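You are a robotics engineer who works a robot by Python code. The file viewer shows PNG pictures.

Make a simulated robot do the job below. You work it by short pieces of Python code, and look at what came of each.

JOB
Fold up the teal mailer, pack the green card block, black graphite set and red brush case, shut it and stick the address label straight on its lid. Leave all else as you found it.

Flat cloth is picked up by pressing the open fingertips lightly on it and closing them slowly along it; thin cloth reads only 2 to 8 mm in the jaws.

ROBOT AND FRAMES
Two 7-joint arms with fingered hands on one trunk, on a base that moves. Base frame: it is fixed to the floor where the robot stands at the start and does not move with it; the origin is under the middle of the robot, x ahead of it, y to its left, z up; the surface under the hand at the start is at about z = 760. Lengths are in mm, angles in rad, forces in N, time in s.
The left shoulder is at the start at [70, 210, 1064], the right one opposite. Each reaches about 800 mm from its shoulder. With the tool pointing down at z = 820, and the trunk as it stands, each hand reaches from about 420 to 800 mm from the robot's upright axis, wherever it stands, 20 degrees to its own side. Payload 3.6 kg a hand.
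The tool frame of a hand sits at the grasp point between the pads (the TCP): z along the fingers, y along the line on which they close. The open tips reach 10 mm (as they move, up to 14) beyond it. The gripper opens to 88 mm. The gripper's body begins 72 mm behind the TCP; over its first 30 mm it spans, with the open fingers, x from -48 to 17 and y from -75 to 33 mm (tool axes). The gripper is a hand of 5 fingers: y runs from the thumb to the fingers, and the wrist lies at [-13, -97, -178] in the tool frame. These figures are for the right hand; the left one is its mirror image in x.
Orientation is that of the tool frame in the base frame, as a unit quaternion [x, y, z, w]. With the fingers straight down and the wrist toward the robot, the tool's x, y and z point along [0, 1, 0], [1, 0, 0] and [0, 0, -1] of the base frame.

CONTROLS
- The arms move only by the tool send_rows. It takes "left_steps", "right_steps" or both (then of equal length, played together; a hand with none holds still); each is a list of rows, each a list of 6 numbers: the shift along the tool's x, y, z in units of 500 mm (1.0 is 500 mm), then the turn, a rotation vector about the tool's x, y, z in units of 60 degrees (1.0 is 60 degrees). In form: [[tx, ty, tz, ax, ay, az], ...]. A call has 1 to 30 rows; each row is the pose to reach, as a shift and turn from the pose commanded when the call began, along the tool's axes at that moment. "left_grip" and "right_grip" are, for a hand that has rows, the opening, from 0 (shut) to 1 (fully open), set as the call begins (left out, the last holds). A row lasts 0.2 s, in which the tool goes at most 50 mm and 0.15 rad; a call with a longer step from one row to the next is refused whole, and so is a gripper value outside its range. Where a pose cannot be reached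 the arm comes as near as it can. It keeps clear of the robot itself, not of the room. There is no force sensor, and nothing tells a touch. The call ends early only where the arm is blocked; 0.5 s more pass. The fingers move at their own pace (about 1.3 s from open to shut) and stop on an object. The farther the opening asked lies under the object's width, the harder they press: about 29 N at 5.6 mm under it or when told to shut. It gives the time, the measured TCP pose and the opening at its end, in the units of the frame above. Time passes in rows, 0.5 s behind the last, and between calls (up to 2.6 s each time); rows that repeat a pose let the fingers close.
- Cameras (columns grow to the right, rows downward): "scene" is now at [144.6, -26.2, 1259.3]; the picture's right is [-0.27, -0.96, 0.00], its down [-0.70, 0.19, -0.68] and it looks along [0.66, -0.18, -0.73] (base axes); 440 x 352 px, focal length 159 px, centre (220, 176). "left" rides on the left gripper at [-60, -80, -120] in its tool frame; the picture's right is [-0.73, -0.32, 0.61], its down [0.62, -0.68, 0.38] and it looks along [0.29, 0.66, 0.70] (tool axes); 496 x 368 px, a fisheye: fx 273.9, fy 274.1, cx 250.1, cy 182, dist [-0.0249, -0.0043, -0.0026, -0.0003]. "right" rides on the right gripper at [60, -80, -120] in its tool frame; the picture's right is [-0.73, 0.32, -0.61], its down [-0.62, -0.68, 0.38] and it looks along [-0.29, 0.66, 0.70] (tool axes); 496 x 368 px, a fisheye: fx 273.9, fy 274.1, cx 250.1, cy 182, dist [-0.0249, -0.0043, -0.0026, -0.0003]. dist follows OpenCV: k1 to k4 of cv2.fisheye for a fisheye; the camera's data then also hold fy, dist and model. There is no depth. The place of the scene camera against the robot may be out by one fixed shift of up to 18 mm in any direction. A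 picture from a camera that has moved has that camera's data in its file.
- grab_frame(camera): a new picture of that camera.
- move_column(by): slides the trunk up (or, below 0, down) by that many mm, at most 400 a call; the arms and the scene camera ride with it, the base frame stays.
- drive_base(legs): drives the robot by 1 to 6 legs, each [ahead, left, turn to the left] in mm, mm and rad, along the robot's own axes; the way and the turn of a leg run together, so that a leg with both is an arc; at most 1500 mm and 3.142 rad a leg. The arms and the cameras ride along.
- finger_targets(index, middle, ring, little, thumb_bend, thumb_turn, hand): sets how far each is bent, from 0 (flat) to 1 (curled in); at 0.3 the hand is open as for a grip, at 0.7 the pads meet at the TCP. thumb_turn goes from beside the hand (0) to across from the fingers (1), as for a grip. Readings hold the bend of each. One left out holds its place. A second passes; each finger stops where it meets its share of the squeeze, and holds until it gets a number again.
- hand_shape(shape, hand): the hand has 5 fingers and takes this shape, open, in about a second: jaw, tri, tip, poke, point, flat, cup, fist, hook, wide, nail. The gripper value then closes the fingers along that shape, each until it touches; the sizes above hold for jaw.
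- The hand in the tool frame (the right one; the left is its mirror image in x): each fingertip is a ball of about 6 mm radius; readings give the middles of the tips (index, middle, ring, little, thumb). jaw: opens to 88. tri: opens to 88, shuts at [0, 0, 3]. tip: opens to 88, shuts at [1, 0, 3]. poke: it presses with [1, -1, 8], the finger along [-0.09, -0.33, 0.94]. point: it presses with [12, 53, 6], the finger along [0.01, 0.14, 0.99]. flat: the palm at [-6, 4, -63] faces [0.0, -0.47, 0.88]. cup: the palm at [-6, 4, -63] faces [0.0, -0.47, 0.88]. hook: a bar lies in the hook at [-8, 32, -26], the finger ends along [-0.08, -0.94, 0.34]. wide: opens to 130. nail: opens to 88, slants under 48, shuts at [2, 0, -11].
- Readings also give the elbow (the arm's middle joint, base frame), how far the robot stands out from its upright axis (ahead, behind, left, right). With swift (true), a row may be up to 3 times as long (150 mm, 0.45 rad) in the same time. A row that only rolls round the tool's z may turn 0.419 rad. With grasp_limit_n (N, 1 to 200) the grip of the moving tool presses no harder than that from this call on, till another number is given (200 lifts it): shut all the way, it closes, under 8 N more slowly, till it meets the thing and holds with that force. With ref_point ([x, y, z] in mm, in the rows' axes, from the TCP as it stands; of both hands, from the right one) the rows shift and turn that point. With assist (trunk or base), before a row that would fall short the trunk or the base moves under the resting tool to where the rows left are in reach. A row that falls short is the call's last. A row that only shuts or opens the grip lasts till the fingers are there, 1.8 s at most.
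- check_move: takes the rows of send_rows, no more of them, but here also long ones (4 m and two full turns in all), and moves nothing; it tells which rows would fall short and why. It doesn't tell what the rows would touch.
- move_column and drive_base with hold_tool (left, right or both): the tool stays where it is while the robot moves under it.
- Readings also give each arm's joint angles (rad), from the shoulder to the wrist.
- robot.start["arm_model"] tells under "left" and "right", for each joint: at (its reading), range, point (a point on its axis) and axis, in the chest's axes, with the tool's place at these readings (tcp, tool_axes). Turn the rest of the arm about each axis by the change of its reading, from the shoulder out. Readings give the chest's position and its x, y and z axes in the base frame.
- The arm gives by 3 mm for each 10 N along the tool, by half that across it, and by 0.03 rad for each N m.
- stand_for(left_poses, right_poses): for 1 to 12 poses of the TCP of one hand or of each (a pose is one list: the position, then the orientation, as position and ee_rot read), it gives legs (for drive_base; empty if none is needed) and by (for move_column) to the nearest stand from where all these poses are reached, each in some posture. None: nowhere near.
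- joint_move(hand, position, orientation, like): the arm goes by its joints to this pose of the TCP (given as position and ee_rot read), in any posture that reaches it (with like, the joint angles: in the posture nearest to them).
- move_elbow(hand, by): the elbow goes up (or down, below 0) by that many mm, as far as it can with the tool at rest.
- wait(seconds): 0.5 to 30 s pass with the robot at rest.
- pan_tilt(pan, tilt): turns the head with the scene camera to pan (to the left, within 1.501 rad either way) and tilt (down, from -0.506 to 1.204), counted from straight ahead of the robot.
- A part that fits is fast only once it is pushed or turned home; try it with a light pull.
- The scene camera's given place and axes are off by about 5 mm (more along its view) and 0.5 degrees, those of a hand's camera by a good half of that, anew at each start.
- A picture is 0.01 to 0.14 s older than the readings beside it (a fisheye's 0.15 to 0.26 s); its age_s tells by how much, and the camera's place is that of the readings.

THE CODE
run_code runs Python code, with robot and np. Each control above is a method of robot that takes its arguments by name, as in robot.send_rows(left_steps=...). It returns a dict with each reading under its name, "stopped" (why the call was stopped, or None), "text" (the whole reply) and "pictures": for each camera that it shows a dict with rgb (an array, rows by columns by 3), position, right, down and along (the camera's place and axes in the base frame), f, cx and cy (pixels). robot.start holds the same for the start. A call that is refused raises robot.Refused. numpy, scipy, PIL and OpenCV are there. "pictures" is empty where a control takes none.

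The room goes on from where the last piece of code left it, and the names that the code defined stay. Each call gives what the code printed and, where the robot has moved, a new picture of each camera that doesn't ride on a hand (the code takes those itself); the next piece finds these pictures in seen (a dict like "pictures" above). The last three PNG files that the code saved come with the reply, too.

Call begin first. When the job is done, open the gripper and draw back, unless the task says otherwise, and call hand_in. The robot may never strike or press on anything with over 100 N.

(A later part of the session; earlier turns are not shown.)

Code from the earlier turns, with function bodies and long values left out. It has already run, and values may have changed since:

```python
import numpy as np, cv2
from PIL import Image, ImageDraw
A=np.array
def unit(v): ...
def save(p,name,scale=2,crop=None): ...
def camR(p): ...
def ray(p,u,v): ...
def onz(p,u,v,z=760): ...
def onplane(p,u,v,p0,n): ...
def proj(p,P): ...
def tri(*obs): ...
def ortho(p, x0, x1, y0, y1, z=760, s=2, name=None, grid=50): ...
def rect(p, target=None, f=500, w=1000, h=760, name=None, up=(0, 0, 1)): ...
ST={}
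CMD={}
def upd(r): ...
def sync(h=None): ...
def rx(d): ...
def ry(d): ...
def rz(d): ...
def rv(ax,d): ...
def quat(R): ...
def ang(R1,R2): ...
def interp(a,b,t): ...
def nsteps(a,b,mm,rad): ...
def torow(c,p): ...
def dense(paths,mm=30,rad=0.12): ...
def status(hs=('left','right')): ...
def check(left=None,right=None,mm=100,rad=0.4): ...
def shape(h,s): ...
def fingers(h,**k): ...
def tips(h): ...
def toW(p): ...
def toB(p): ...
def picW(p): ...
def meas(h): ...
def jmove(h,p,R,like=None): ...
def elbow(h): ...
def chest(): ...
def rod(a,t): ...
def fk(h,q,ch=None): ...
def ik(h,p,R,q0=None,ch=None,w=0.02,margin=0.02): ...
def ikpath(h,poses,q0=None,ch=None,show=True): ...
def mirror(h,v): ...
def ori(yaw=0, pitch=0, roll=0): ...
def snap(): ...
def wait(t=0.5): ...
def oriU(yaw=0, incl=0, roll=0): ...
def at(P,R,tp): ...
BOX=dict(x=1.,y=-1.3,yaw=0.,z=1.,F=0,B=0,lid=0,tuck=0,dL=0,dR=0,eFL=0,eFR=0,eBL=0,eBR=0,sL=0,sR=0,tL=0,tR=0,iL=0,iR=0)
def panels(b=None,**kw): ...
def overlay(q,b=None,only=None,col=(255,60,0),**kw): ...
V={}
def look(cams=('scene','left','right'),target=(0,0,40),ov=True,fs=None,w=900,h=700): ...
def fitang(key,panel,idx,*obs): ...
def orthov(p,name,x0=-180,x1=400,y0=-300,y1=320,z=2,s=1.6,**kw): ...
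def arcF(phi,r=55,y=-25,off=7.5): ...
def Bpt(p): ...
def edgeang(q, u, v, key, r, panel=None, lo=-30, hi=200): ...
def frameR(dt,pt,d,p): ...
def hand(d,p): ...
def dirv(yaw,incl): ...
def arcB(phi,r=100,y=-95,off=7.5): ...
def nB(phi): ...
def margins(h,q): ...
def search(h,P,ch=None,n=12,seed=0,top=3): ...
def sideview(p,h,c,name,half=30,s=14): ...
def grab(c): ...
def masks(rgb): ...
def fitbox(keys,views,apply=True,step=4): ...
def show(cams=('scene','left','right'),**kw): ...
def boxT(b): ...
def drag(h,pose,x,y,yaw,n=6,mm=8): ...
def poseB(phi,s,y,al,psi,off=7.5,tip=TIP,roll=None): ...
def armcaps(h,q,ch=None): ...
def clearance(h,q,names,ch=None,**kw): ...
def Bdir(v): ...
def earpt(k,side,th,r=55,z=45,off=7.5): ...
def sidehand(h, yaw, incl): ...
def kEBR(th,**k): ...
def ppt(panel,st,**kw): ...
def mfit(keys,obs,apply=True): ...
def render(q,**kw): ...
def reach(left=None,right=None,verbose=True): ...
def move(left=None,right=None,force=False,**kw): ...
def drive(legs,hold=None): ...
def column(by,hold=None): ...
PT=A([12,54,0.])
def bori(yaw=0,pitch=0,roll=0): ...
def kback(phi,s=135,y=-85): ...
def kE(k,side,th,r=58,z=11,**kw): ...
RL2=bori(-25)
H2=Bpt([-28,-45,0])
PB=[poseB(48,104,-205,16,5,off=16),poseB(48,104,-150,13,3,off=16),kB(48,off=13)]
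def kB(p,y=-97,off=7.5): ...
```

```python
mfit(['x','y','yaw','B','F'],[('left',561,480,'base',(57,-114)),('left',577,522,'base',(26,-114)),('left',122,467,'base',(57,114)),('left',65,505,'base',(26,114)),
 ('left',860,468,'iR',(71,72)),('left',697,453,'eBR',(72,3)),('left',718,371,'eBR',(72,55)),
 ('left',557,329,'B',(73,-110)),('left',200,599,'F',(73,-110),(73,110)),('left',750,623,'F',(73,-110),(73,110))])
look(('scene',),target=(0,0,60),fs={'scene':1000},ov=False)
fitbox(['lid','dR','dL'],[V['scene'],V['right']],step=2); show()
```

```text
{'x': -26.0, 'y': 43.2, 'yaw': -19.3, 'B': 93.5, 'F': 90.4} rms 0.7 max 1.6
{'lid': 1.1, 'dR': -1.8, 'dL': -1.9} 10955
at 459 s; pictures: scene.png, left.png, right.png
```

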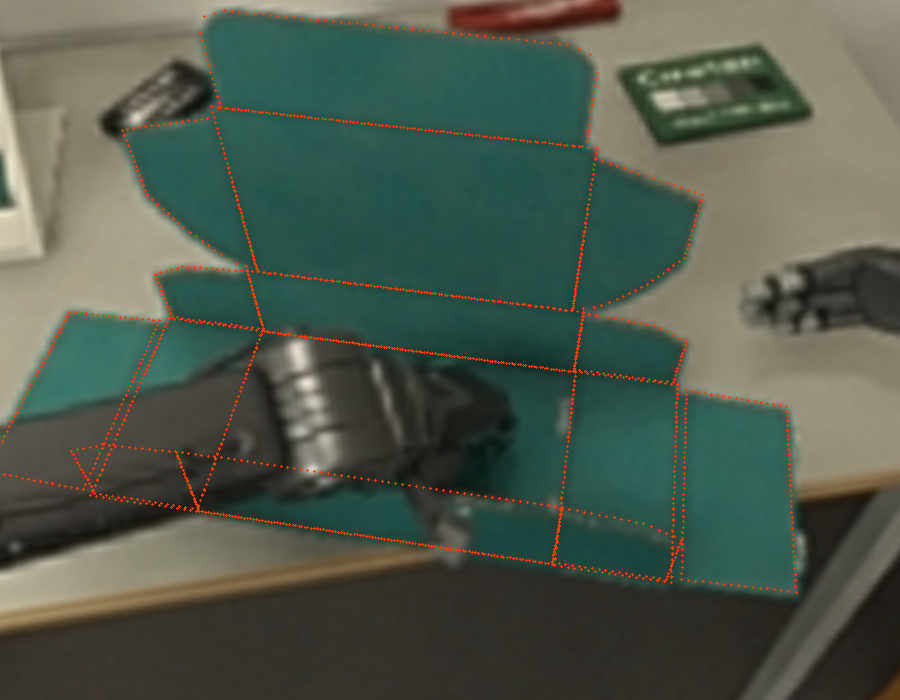

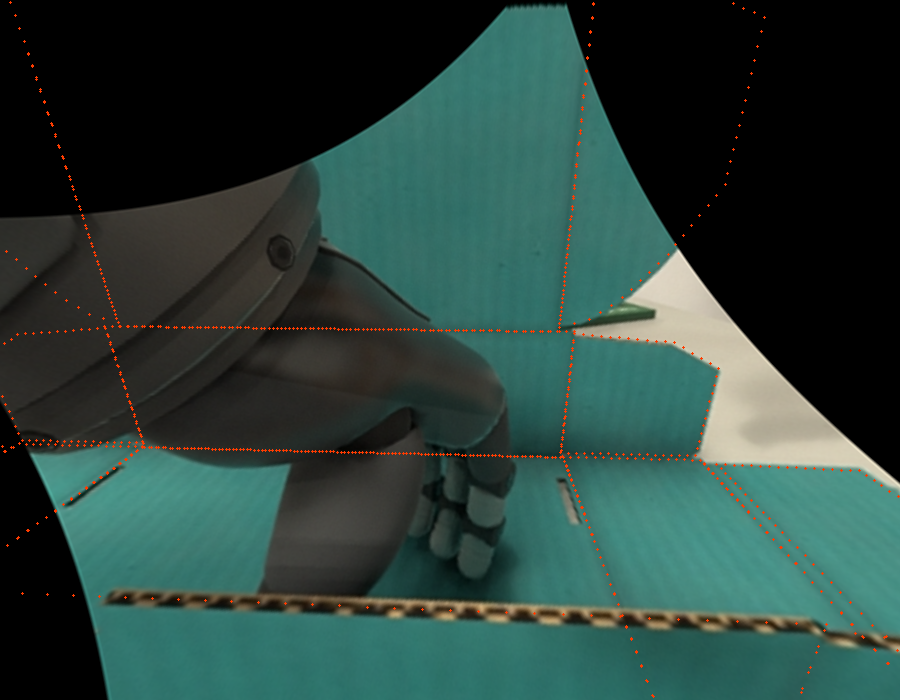

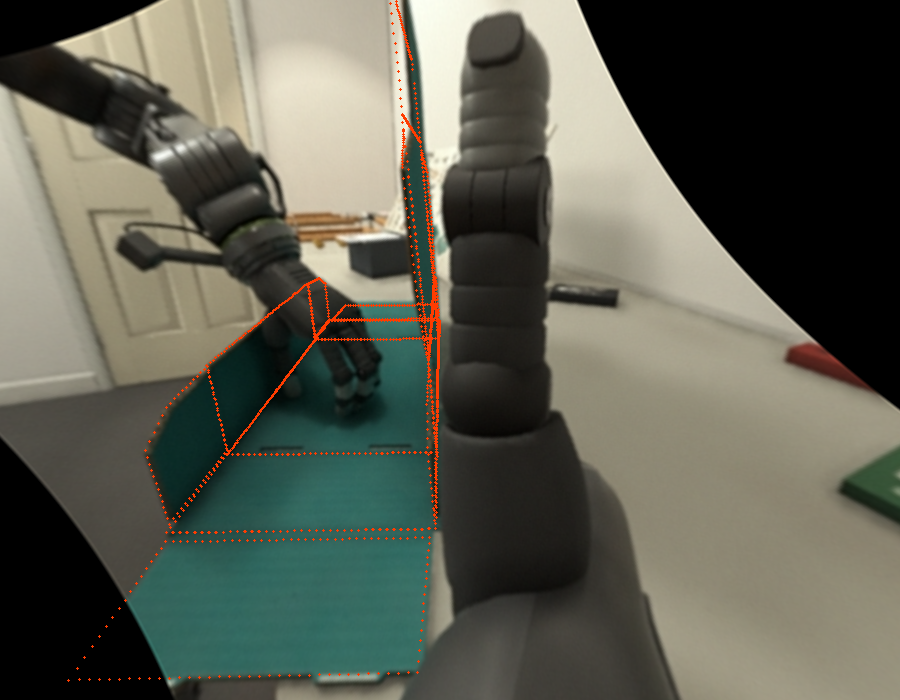

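```python
p,R=CMD['right']; move(right=(p+A([-45,-25,80]),R))
shape('right','point')
p0=(A([-100,-215,190.]),bori(70,20))
q,e,a,pts=ik('right',*p0,q0=[0.96,1.29,-1.35,1.59,-0.9,0.75,1.86]); print(q,e,pts[3])
jmove('right',*p0,like=q)
RLh=bori(-70); HL=Bpt([-20,14,0]); HL[2]=2.5
move(left=[(H2+A([3,0,30]),RL2),(HL+A([0,-5,45]),bori(-55)),(HL+A([0,0,28]),RLh)],mm=20); move(left=(None,None),lg=1); move(left=(HL,RLh),mm=6)
def kback(phi,s=135,y=-85): return at(arcB(phi,s,y,-7.5),bori(50,30),PT)
move(right=[at(Bpt([10,-180,145]),bori(55,25),PT),kback(108)],mm=20)
move(right=[kback(p) for p in (100,95,91,88,86)],mm=5)
move(right=[kback(p) for p in (95,110)],mm=15)
look(target=(30,-40,60),fs={'right':420,'left':420,'scene':1000},ov=False); fitbox(['B','lid'],[V['left'],V['scene']],step=2); show()
```

```text
right p [-100.3  -244.46  184.5 ] err [-0.71 -0.56  1.09] rot err 0.003 w 124.2 q [0.255, 1.101, -0.346, 1.367, 2.499, -1.299, 0.04]
right point [0.25, 0.98, 0.96, 0.95, 0.87, 0.48] [[11.0, 54.0, 1.2], [-8.2, -5.7, -46.0], [-21.2, -8.7, -46.6], [-31.9, -8.8, -50.1], [14.9, 34.4, -20.5]]
[ 1.01  1.57 -1.28  2.03 -0.92  0.5   2.2 ] 0.00038889793858493875 [-450.09 -443.7   397.75]
right p [ -99.58 -214.89  190.1 ] err [0.42 0.11 0.1 ] rot err 0.005 w 0.0 q [1.131, 1.574, -1.398, 2.04, -0.93, 0.497, 2.213]
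left p [-41.96  63.42  30.4 ] err [-1.71  0.4  -0.1 ] rot err 0.008 w 52.3 q [1.159, 0.417, -1.573, 1.361, 1.7, -0.82, -0.808]
left p [-42.    63.13  30.3 ] err [-1.75  0.1  -0.2 ] rot err 0.007 w 88.0 q [1.159, 0.417, -1.574, 1.361, 1.698, -0.819, -0.806]
left p [-40.37  60.99  10.3 ] err [-0.12 -2.03  7.8 ] rot err 0.025 w 86.7 q [1.107, 0.394, -1.557, 1.299, 1.709, -0.794, -0.878]
right p [-61.72 -82.04 102.2 ] err [-1.06 -1.19  0.12] rot err 0.004 w 0.0 q [-0.091, 0.258, -0.007, 2.133, -2.417, 0.929, 2.716]
right p [-12.27 -97.74 112.  ] err [ 0.47 -0.1   0.81] rot err 0.003 w 0.0 q [0.073, 0.223, 0.035, 1.983, -2.368, 0.993, 2.641]
right p [-64.06 -79.1  100.  ] err [ 0.74  0.3  -0.29] rot err 0.004 w 0.0 q [-0.101, 0.178, 0.035, 2.143, -2.423, 0.974, 2.642]
{'B': 84.6, 'lid': 4.7} 7005
at 485 s; pictures: scene, scene.png, left.png, right.png
```

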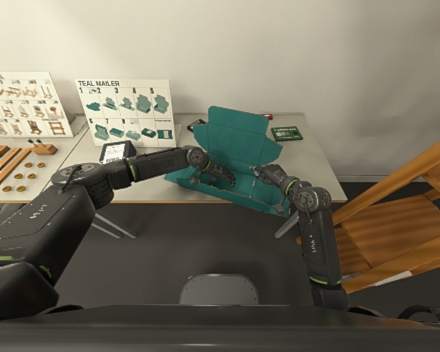

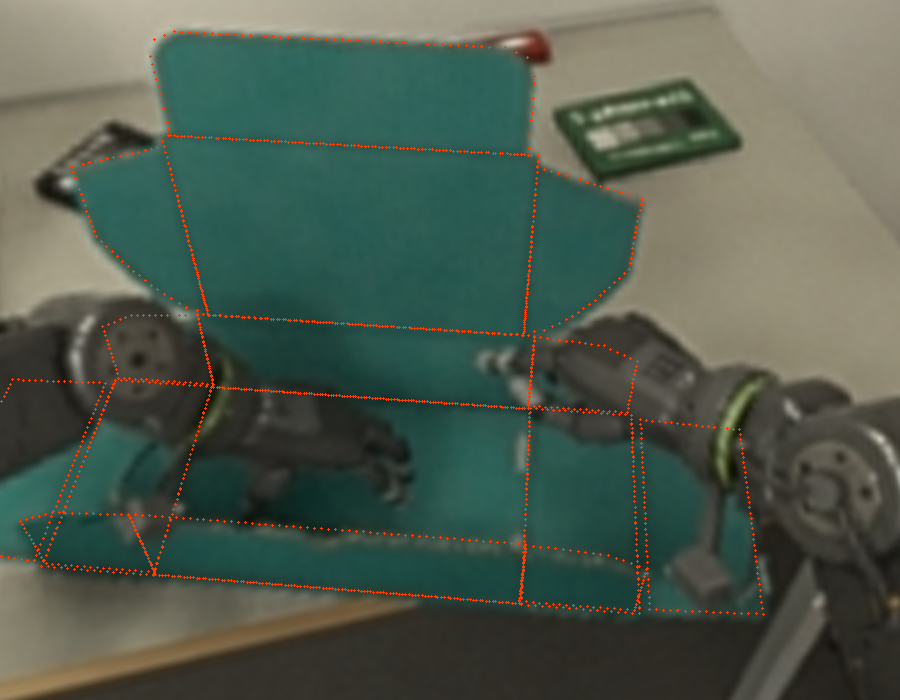

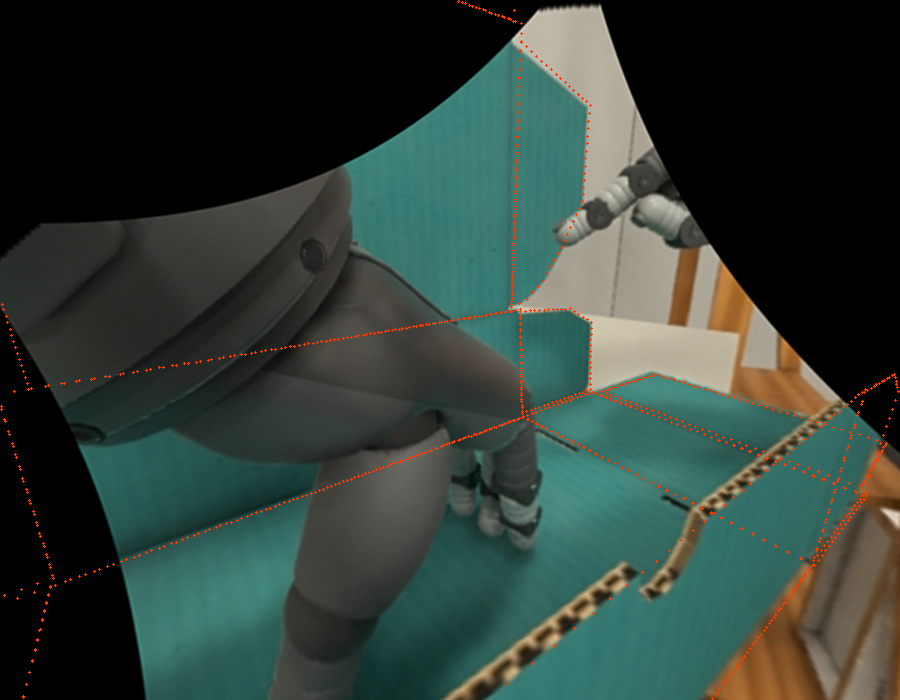

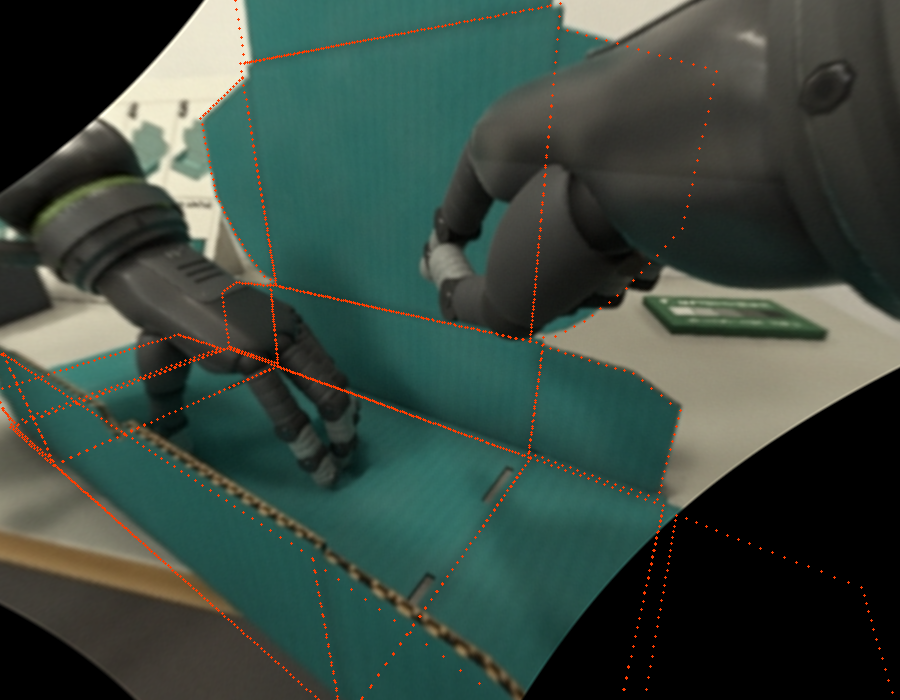

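```python
BOX.update(B=86.5,lid=2)
PT=A([11.6,53,0.5])
Pa=[at(Bpt([10,-190,130]),bori(70,20),PT),at(Bpt([60,-235,90]),bori(85,10),PT),at(Bpt([98,-205,45]),bori(88,8),PT),kE('B','R',-8,z=14)]
Pe=[kE('B','R',t) for t in list(range(0,126,9))+[125]]
print(reach(right=Pa+Pe))
move(right=Pa[:2],mm=20); print(reach(right=Pa[2:]+Pe)); 
move(right=Pa[2:],mm=12); print(tips('right')[0],earpt('B','R',-8,r=58,z=14),elbow('right'))
look(target=(40,-110,30),fs={'right':500,'left':600,'scene':1300})
```

```text
True
right p [ -59.09 -249.37   85.9 ] err [-1.1   1.48  1.61] rot err 0.005 w 0.0 q [0.316, 0.935, -0.248, 1.539, -1.456, 1.251, 2.028]
True
right p [  -1.11 -204.36   10.  ] err [ 1.6   0.92 -0.12] rot err 0.001 w 0.0 q [0.609, 0.749, -0.62, 1.169, -1.48, 1.148, 1.861]
[   6.87 -155.61   14.75] [   5.58 -152.1    17.  ] [-323.46 -334.86  224.4 ]
at 497 s; pictures: scene, scene.png, left.png, right.png
```

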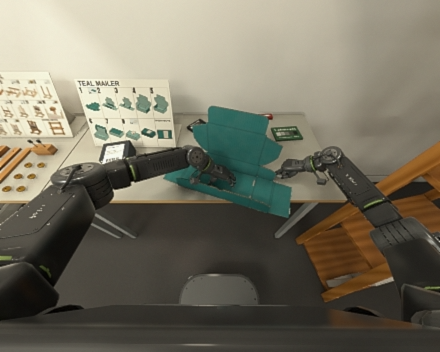

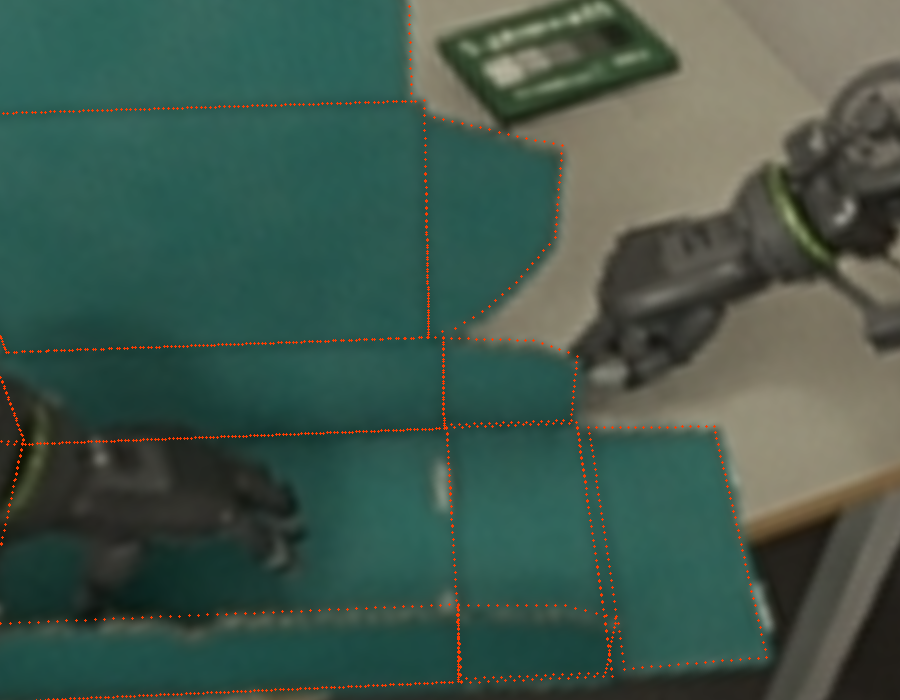

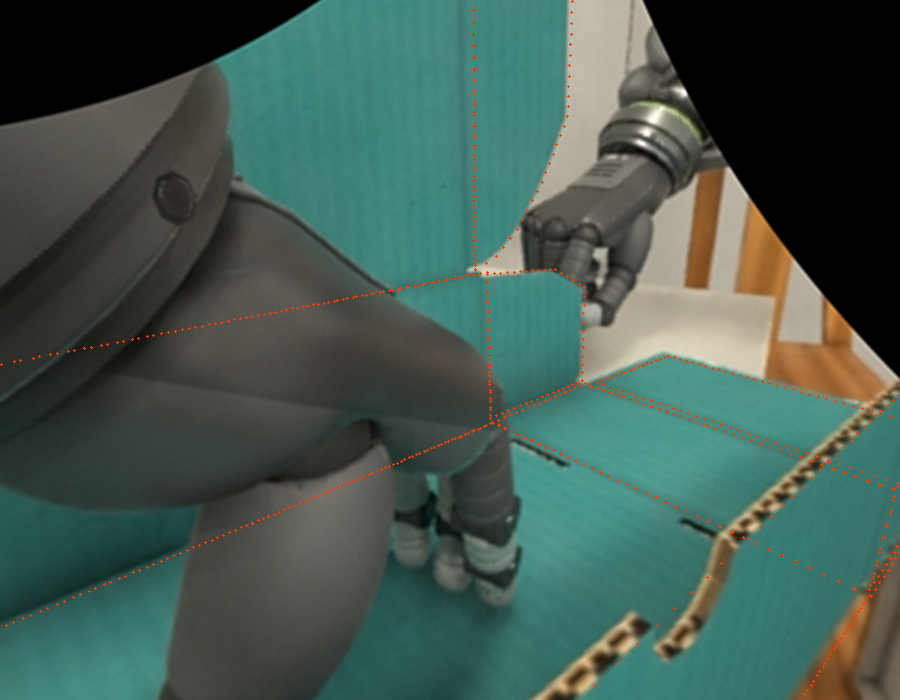

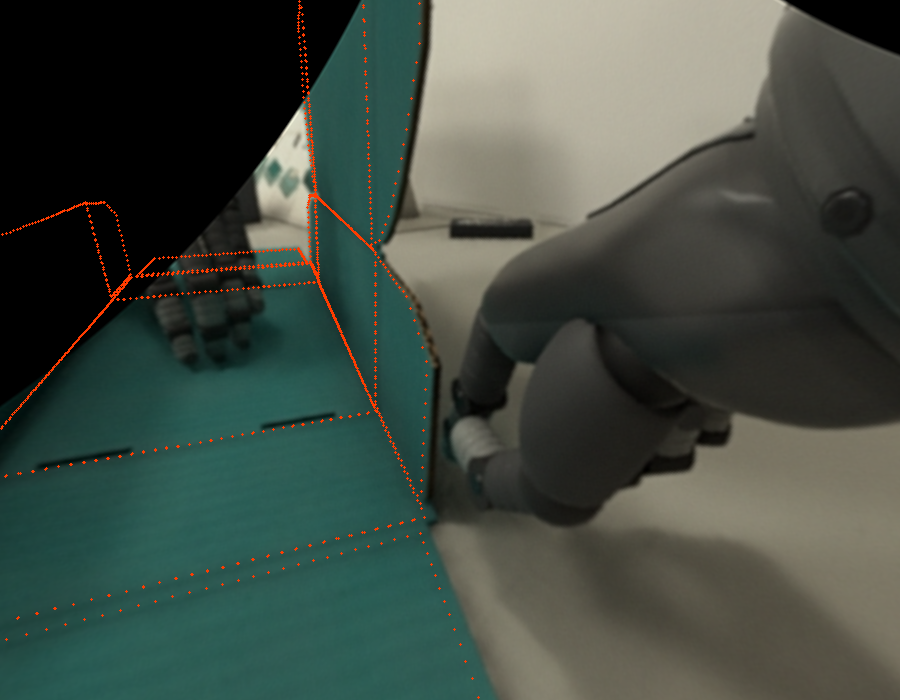

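```python
move(right=[kE('B','R',t,z=13,r=56) for t in range(0,61,6)],mm=8); print(tips('right')[0])
look(target=(20,-100,30),fs={'right':500,'left':600,'scene':1300},ov=False); show(eBR=60)
```

```text
right p [ -51.74 -165.      9.4 ] err [ 0.65 -0.31  0.28] rot err 0.003 w 80.4 q [0.44, 0.848, -0.628, 1.501, -1.531, 1.011, 2.054]
[ -44.32 -112.73   16.18]
at 505 s; pictures: scene, scene.png, left.png, right.png
```

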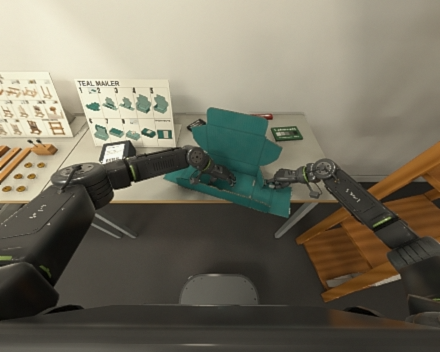

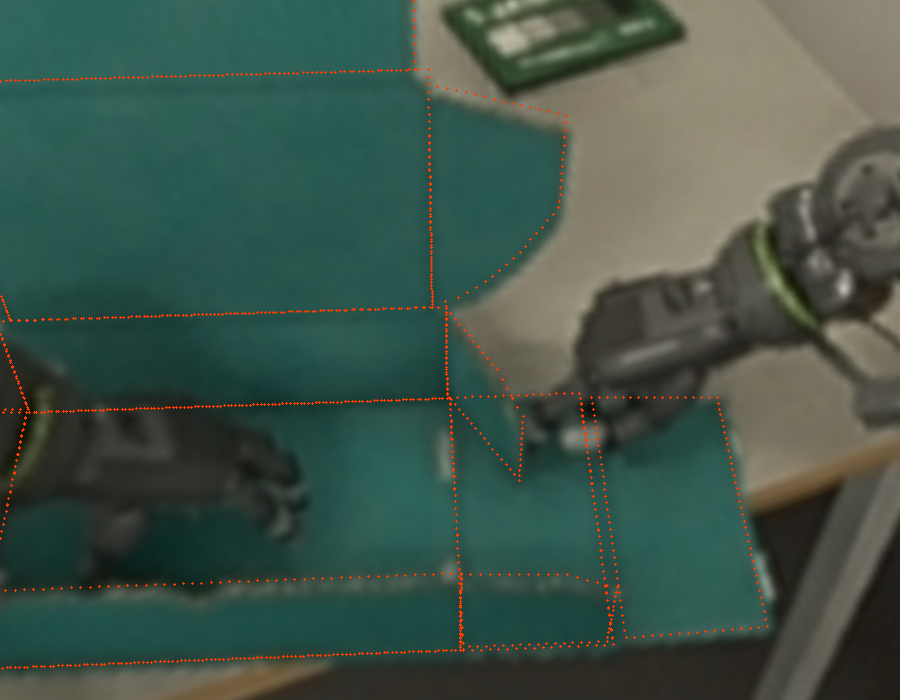

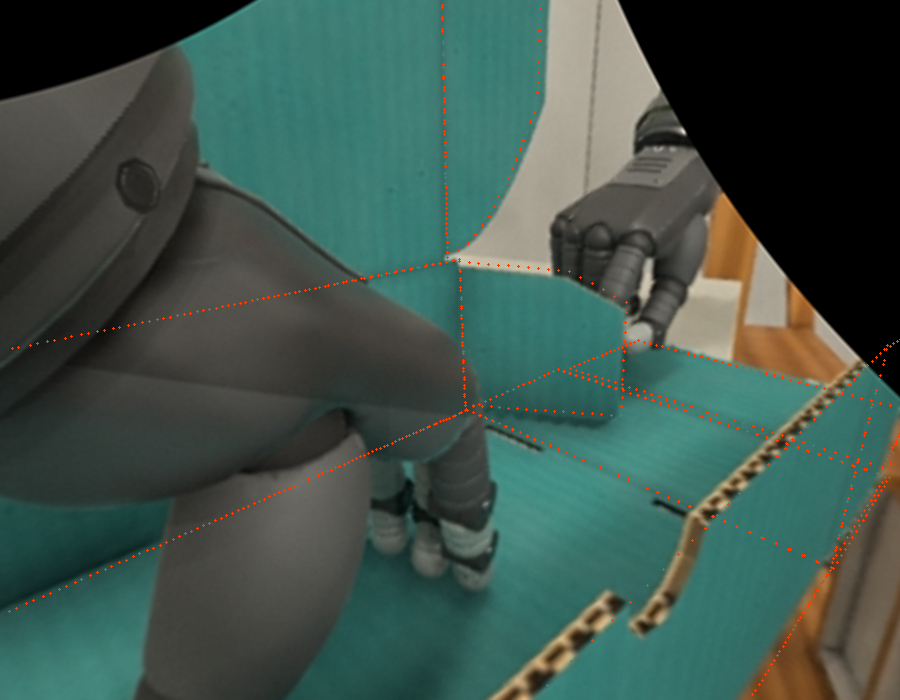

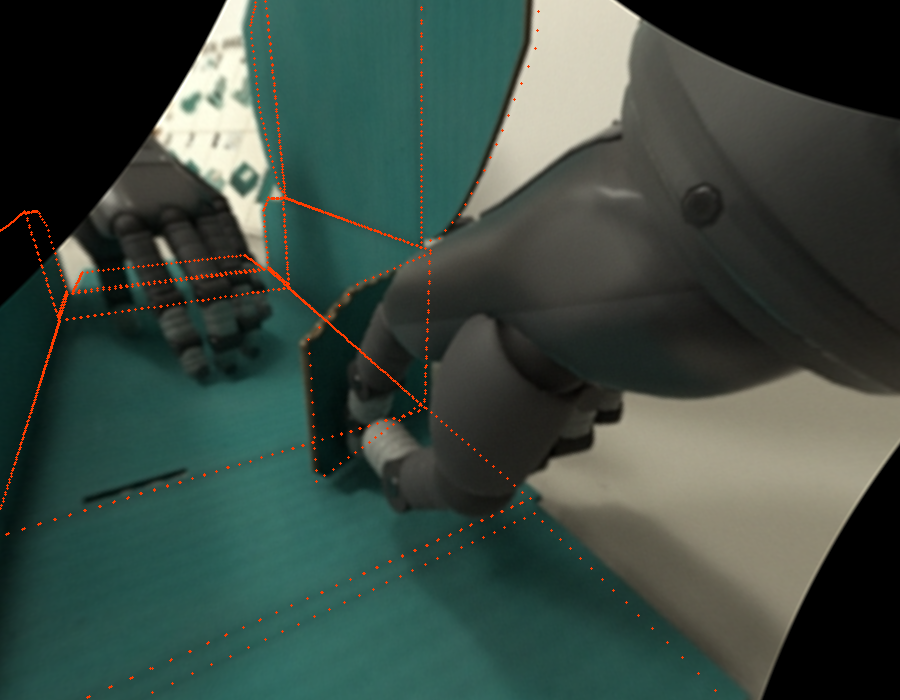

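```python
move(right=[kE('B','R',t,z=13,r=56) for t in list(range(66,124,6))+[124]],mm=8,rad=0.08); print(tips('right')[0])
look(('right',),target=(20,-100,30),fs={'right':500},ov=False); Image.fromarray(overlay(V['right'],eBR=124)).save('a.png')
move(right=[kE('B','R',t,z=14,r=56) for t in (112,100,88,75,62)],mm=10,rad=0.1)
look(('left','right'),target=(20,-100,30),fs={'right':500,'left':600,'scene':1300},ov=False); show(('left','right'),eBR=90)
```

```text
right p [-68.23 -88.43   9.8 ] err [0.54 2.16 0.68] rot err 0.002 w 0.1 q [0.063, 0.485, -0.307, 1.923, -2.552, 1.019, 3.012]
[-28.74 -50.56  18.23]
right p [ -53.32 -162.46    9.7 ] err [-0.4   0.36 -0.42] rot err 0.004 w 0.1 q [0.321, 0.695, -0.353, 1.51, -1.714, 1.192, 2.046]
at 517 s; pictures: scene, a.png, left.png, right.png
```

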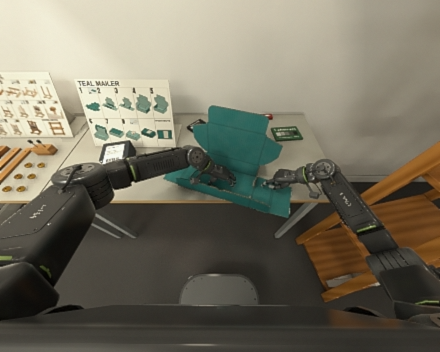

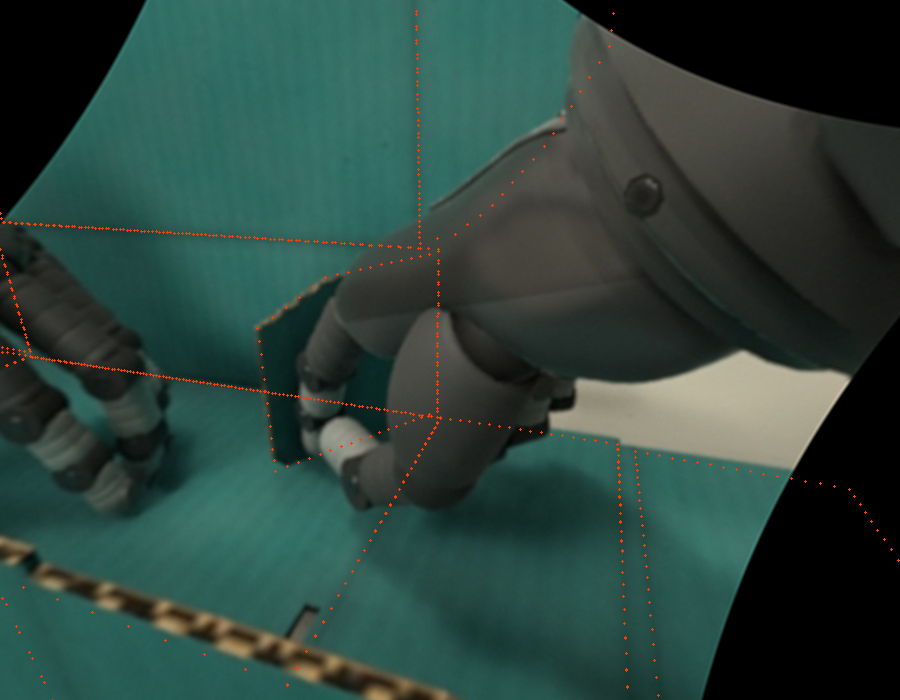

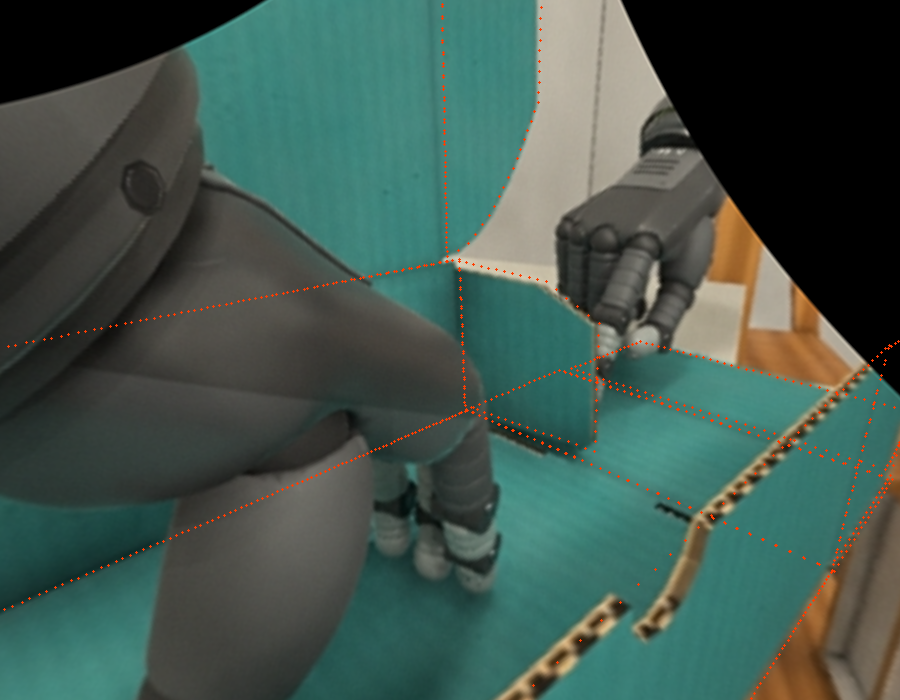

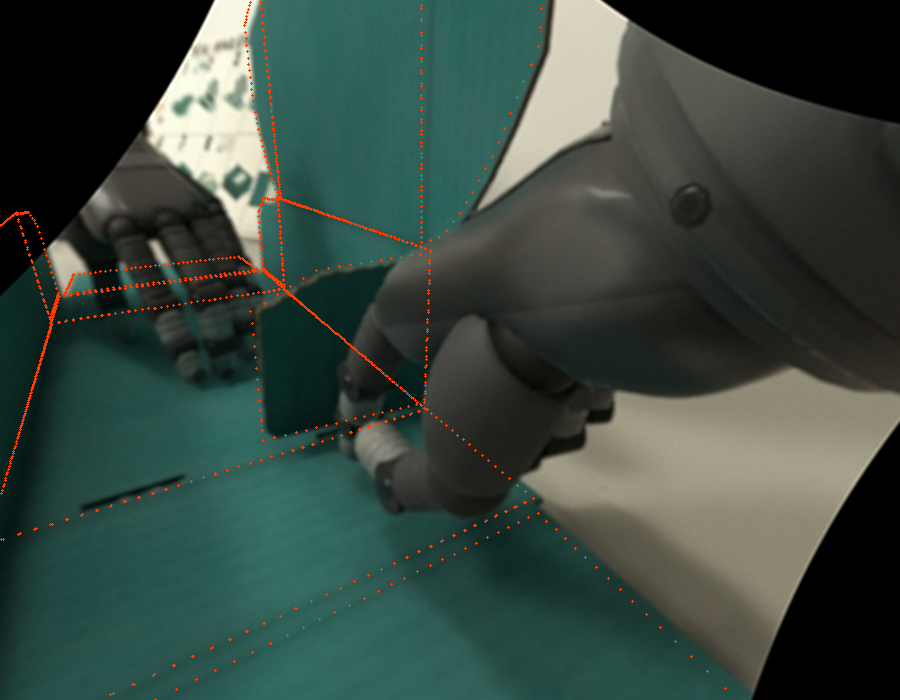

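```python
BOX.update(eBR=90,dR=-7)
move(right=[at(Bpt([30,-200,40]),bori(88,8),PT),at(Bpt([0,-220,130]),bori(80,10),PT)],mm=20)
def kF(th,**k): return kE('F','R',th,**k)
p0=at(Bpt([-70,-200,120]),bori(45,10),PT)
q,e,a,pts=ik('right',*p0,q0=[0.6,1.15,-1.4,2.2,-0.1,-0.9,1.4]); print(q,e,pts[3])
Pa=[at(Bpt([-105,-180,75]),bori(32,8),PT),at(Bpt([-102,-176,30]),bori(30,8),PT),kF(-8,z=14,r=56)]
Pe=[kF(t,z=13,r=56) for t in list(range(0,124,6))+[124]]
ikpath('right',Pa+Pe[::7],q0=q);
```

```text
right p [-113.59 -216.35  124.2 ] err [ 0.59 -0.64 -0.09] rot err 0.007 w 0.1 q [0.024, 1.094, -0.08, 1.934, -1.475, 1.079, 2.33]
[ 1.22  1.58 -1.86  2.49  0.3  -0.58  1.06] 9.029263743031624 [-459.54 -443.9   387.1 ]
[-233. -115.   71.] e 27.0 a 0.05 q [ 1.07  1.28 -2.    2.49 -0.16 -1.    1.6 ] elb [-388. -424.  339.] wr [-329. -167.  212.]
[-230. -110.   26.] e 0.0 a 0.00 q [ 0.68  1.2  -1.7   2.47 -0.25 -1.14  1.56] elb [-398. -413.  295.] wr [-346. -145.  189.]
[-222. -105.   10.] e 0.0 a 0.00 q [ 0.35  1.11 -1.36  2.41 -0.25 -1.2   1.48] elb [-419. -400.  255.] wr [-341. -130.  173.]
[-215. -109.    9.] e 0.0 a 0.00 q [ 0.17  1.09 -1.14  2.39 -0.22 -1.15  1.38] elb [-440. -397.  243.] wr [-334. -134.  172.]
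[-163. -134.    9.] e 0.0 a 0.00 q [ 0.46  1.25 -1.23  2.18  0.21 -0.56  0.91] elb [-417. -419.  298.] wr [-259. -207.  172.]
[-110. -123.    9.] e 0.0 a 0.00 q [ 0.6   1.11 -1.15  1.87  1.39 -0.51 -0.48] elb [-380. -399.  277.] wr [-165. -231.  172.]
[-98. -86.   9.] e 0.0 a 0.00 q [ 0.65  1.   -1.16  1.83  1.35 -0.57 -0.47] elb [-357. -380.  260.] wr [-146. -198.  172.]
at 523 s; pictures: scene
```

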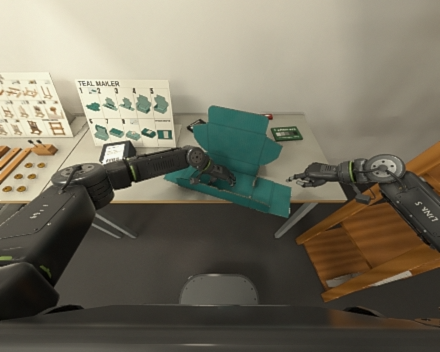

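```python
def kF(th,r=57,z=13): return at(earpt('F','R',th,r=r,z=z),bori(np.interp(th,[0,90],[58,82]),8),PT)
p0=at(Bpt([-40,-225,90]),bori(70,8),PT)
Pa=[at(Bpt([-98,-215,30]),bori(62,8),PT),kF(-8,z=15)]
Pe=[kF(t) for t in list(range(0,124,6))+[124]]
qs=ikpath('right',[p0]+Pa+Pe[::7],q0=[0.6,1.3,-1.2,2.1,1.0,-0.5,0.0])
print(reach(right=[p0]+Pa+Pe))
```

```text
[-162. -204.   86.] e 0.0 a 0.00 q [ 0.61  1.54 -1.15  2.13  1.66 -0.39 -0.56] elb [-451. -443.  381.] wr [-229. -305.  249.]
[-220. -171.   26.] e 0.0 a 0.00 q [ 0.05  1.49 -0.9   2.26  0.38 -0.28  0.63] elb [-460. -441.  357.] wr [-300. -263.  189.]
[-205. -131.   11.] e 0.0 a 0.00 q [ 0.07  1.29 -0.89  2.26  0.31 -0.49  0.65] elb [-454. -425.  298.] wr [-291. -216.  174.]
[-198. -135.    9.] e 0.0 a 0.00 q [ 0.1   1.29 -0.9   2.23  0.35 -0.47  0.62] elb [-451. -425.  298.] wr [-284. -221.  172.]
[-148. -145.    9.] e 0.0 a 0.00 q [ 0.4   1.23 -1.05  2.02  1.11 -0.41 -0.17] elb [-418. -418.  294.] wr [-216. -246.  172.]
[-105. -125.    9.] e 0.0 a 0.00 q [ 0.51  1.06 -1.    1.82  1.5  -0.61 -0.67] elb [-383. -393.  263.] wr [-153. -236.  172.]
[-95. -87.   9.] e 0.0 a 0.00 q [ 0.57  0.96 -1.04  1.8   1.39 -0.65 -0.58] elb [-362. -374.  246.] wr [-139. -200.  172.]
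True
at 525 s; pictures: scene
```

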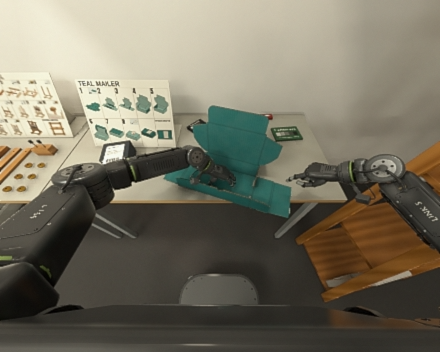

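```python
move(right=[p0]+Pa,mm=15); print(tips('right')[0],elbow('right'))
look(('right',),target=Bpt([-70,-150,30]),fs={'right':500}); Image.open('right.png').save('a.png')
move(right=Pe[:11],mm=8,rad=0.08); print(tips('right')[0])
look(('right','scene'),target=Bpt([-40,-120,30]),fs={'right':500,'left':600,'scene':1300},ov=False); show(('right','scene'),eFR=60)
```

```text
right p [-204.6  -130.42   11.5 ] err [0.32 0.65 0.38] rot err 0.005 w 0.1 q [-0.48, 0.6, -0.007, 2.267, -2.353, 0.934, 2.768]
[-172.23  -88.32   18.62] [-568.34 -311.59  165.7 ]
right p [-127.2  -139.36    9.7 ] err [0.58 0.28 0.58] rot err 0.004 w 80.5 q [-0.08, 0.646, -0.131, 1.936, -2.016, 1.087, 2.414]
[-106.04  -91.2    17.27]
at 538 s; pictures: scene, a.png, right.png, scene.png
```

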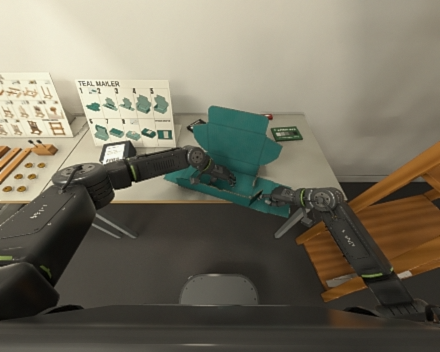

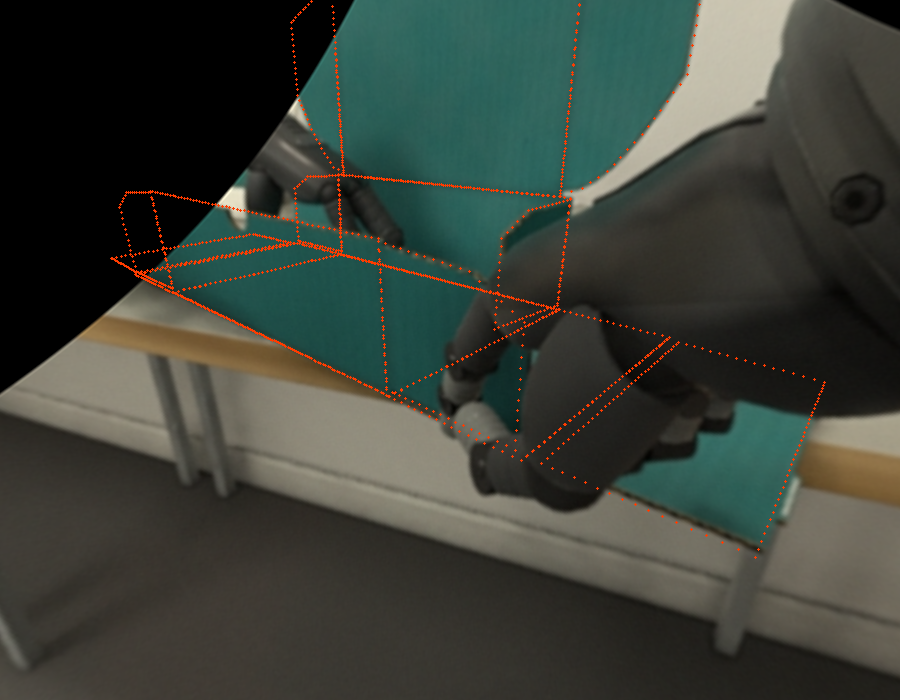

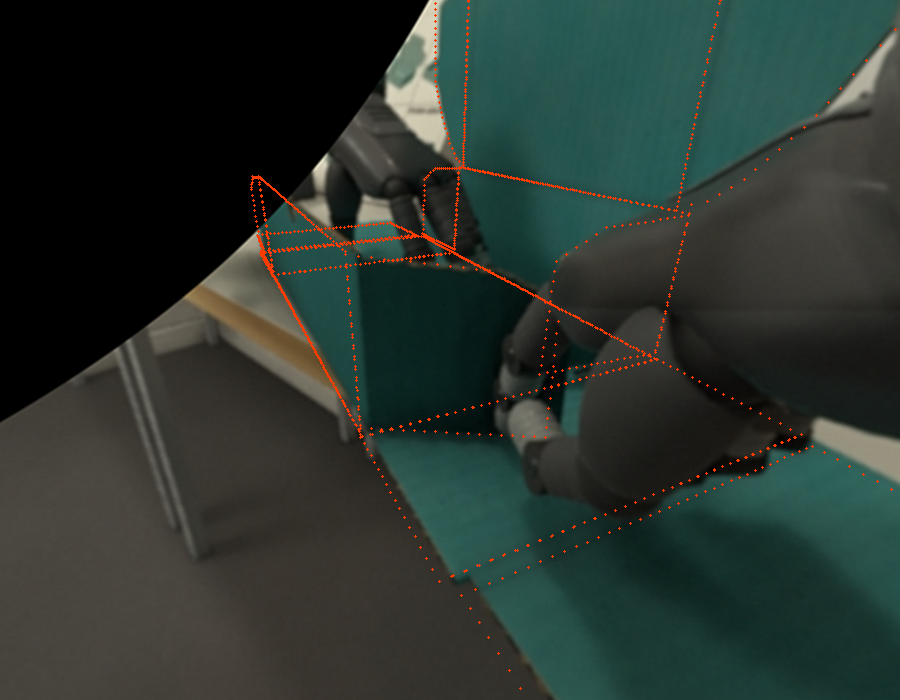

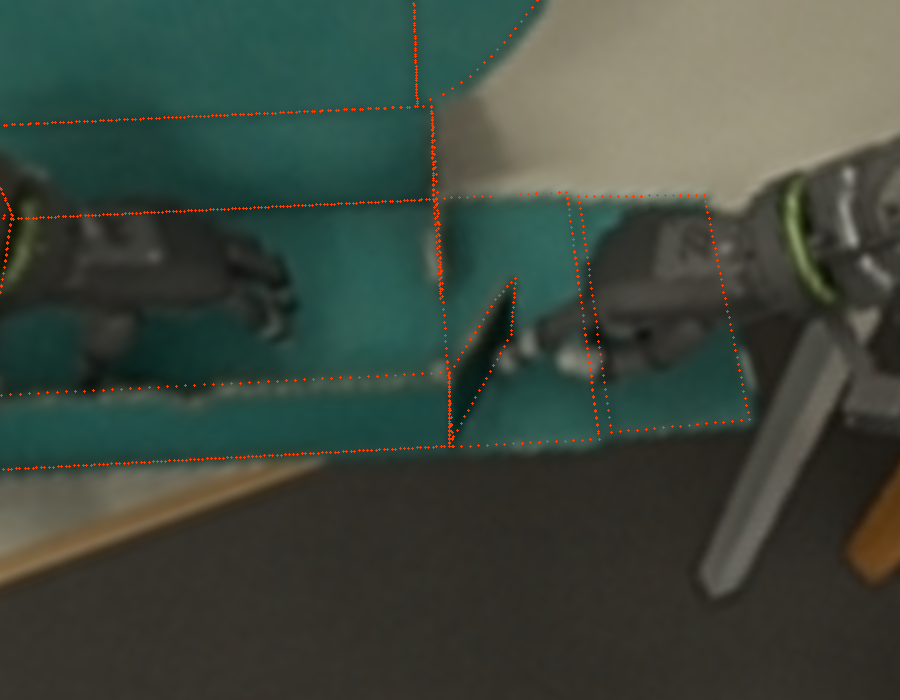

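```python
move(right=Pe[11:],mm=8,rad=0.08); print(tips('right')[0])
look(('right',),target=Bpt([-30,-100,30]),fs={'right':500},ov=False); Image.fromarray(overlay(V['right'],eFR=124)).save('a.png')
move(right=[kF(t,z=14) for t in (112,100,88,75)]+[at(Bpt([-30,-175,25]),bori(80,8),PT),at(Bpt([-20,-200,110]),bori(80,8),PT)],mm=12)
BOX['eFR']=90
look(('left','right'),target=Bpt([0,-100,30]),fs={'right':600,'left':500,'scene':1300})
```

```text
right p [-96.97 -86.1    8.8 ] err [-1.85  0.66 -0.32] rot err 0.003 w 80.5 q [0.127, 0.557, -0.291, 1.817, -2.032, 1.161, 2.361]
[-82.73 -34.43  15.79]
right p [-127.8  -190.54  105.7 ] err [-1.21 -0.08 -0.42] rot err 0.005 w 0.1 q [-0.019, 0.969, -0.045, 2.018, -1.649, 1.145, 2.419]
at 552 s; pictures: scene, a.png, left.png, right.png
```

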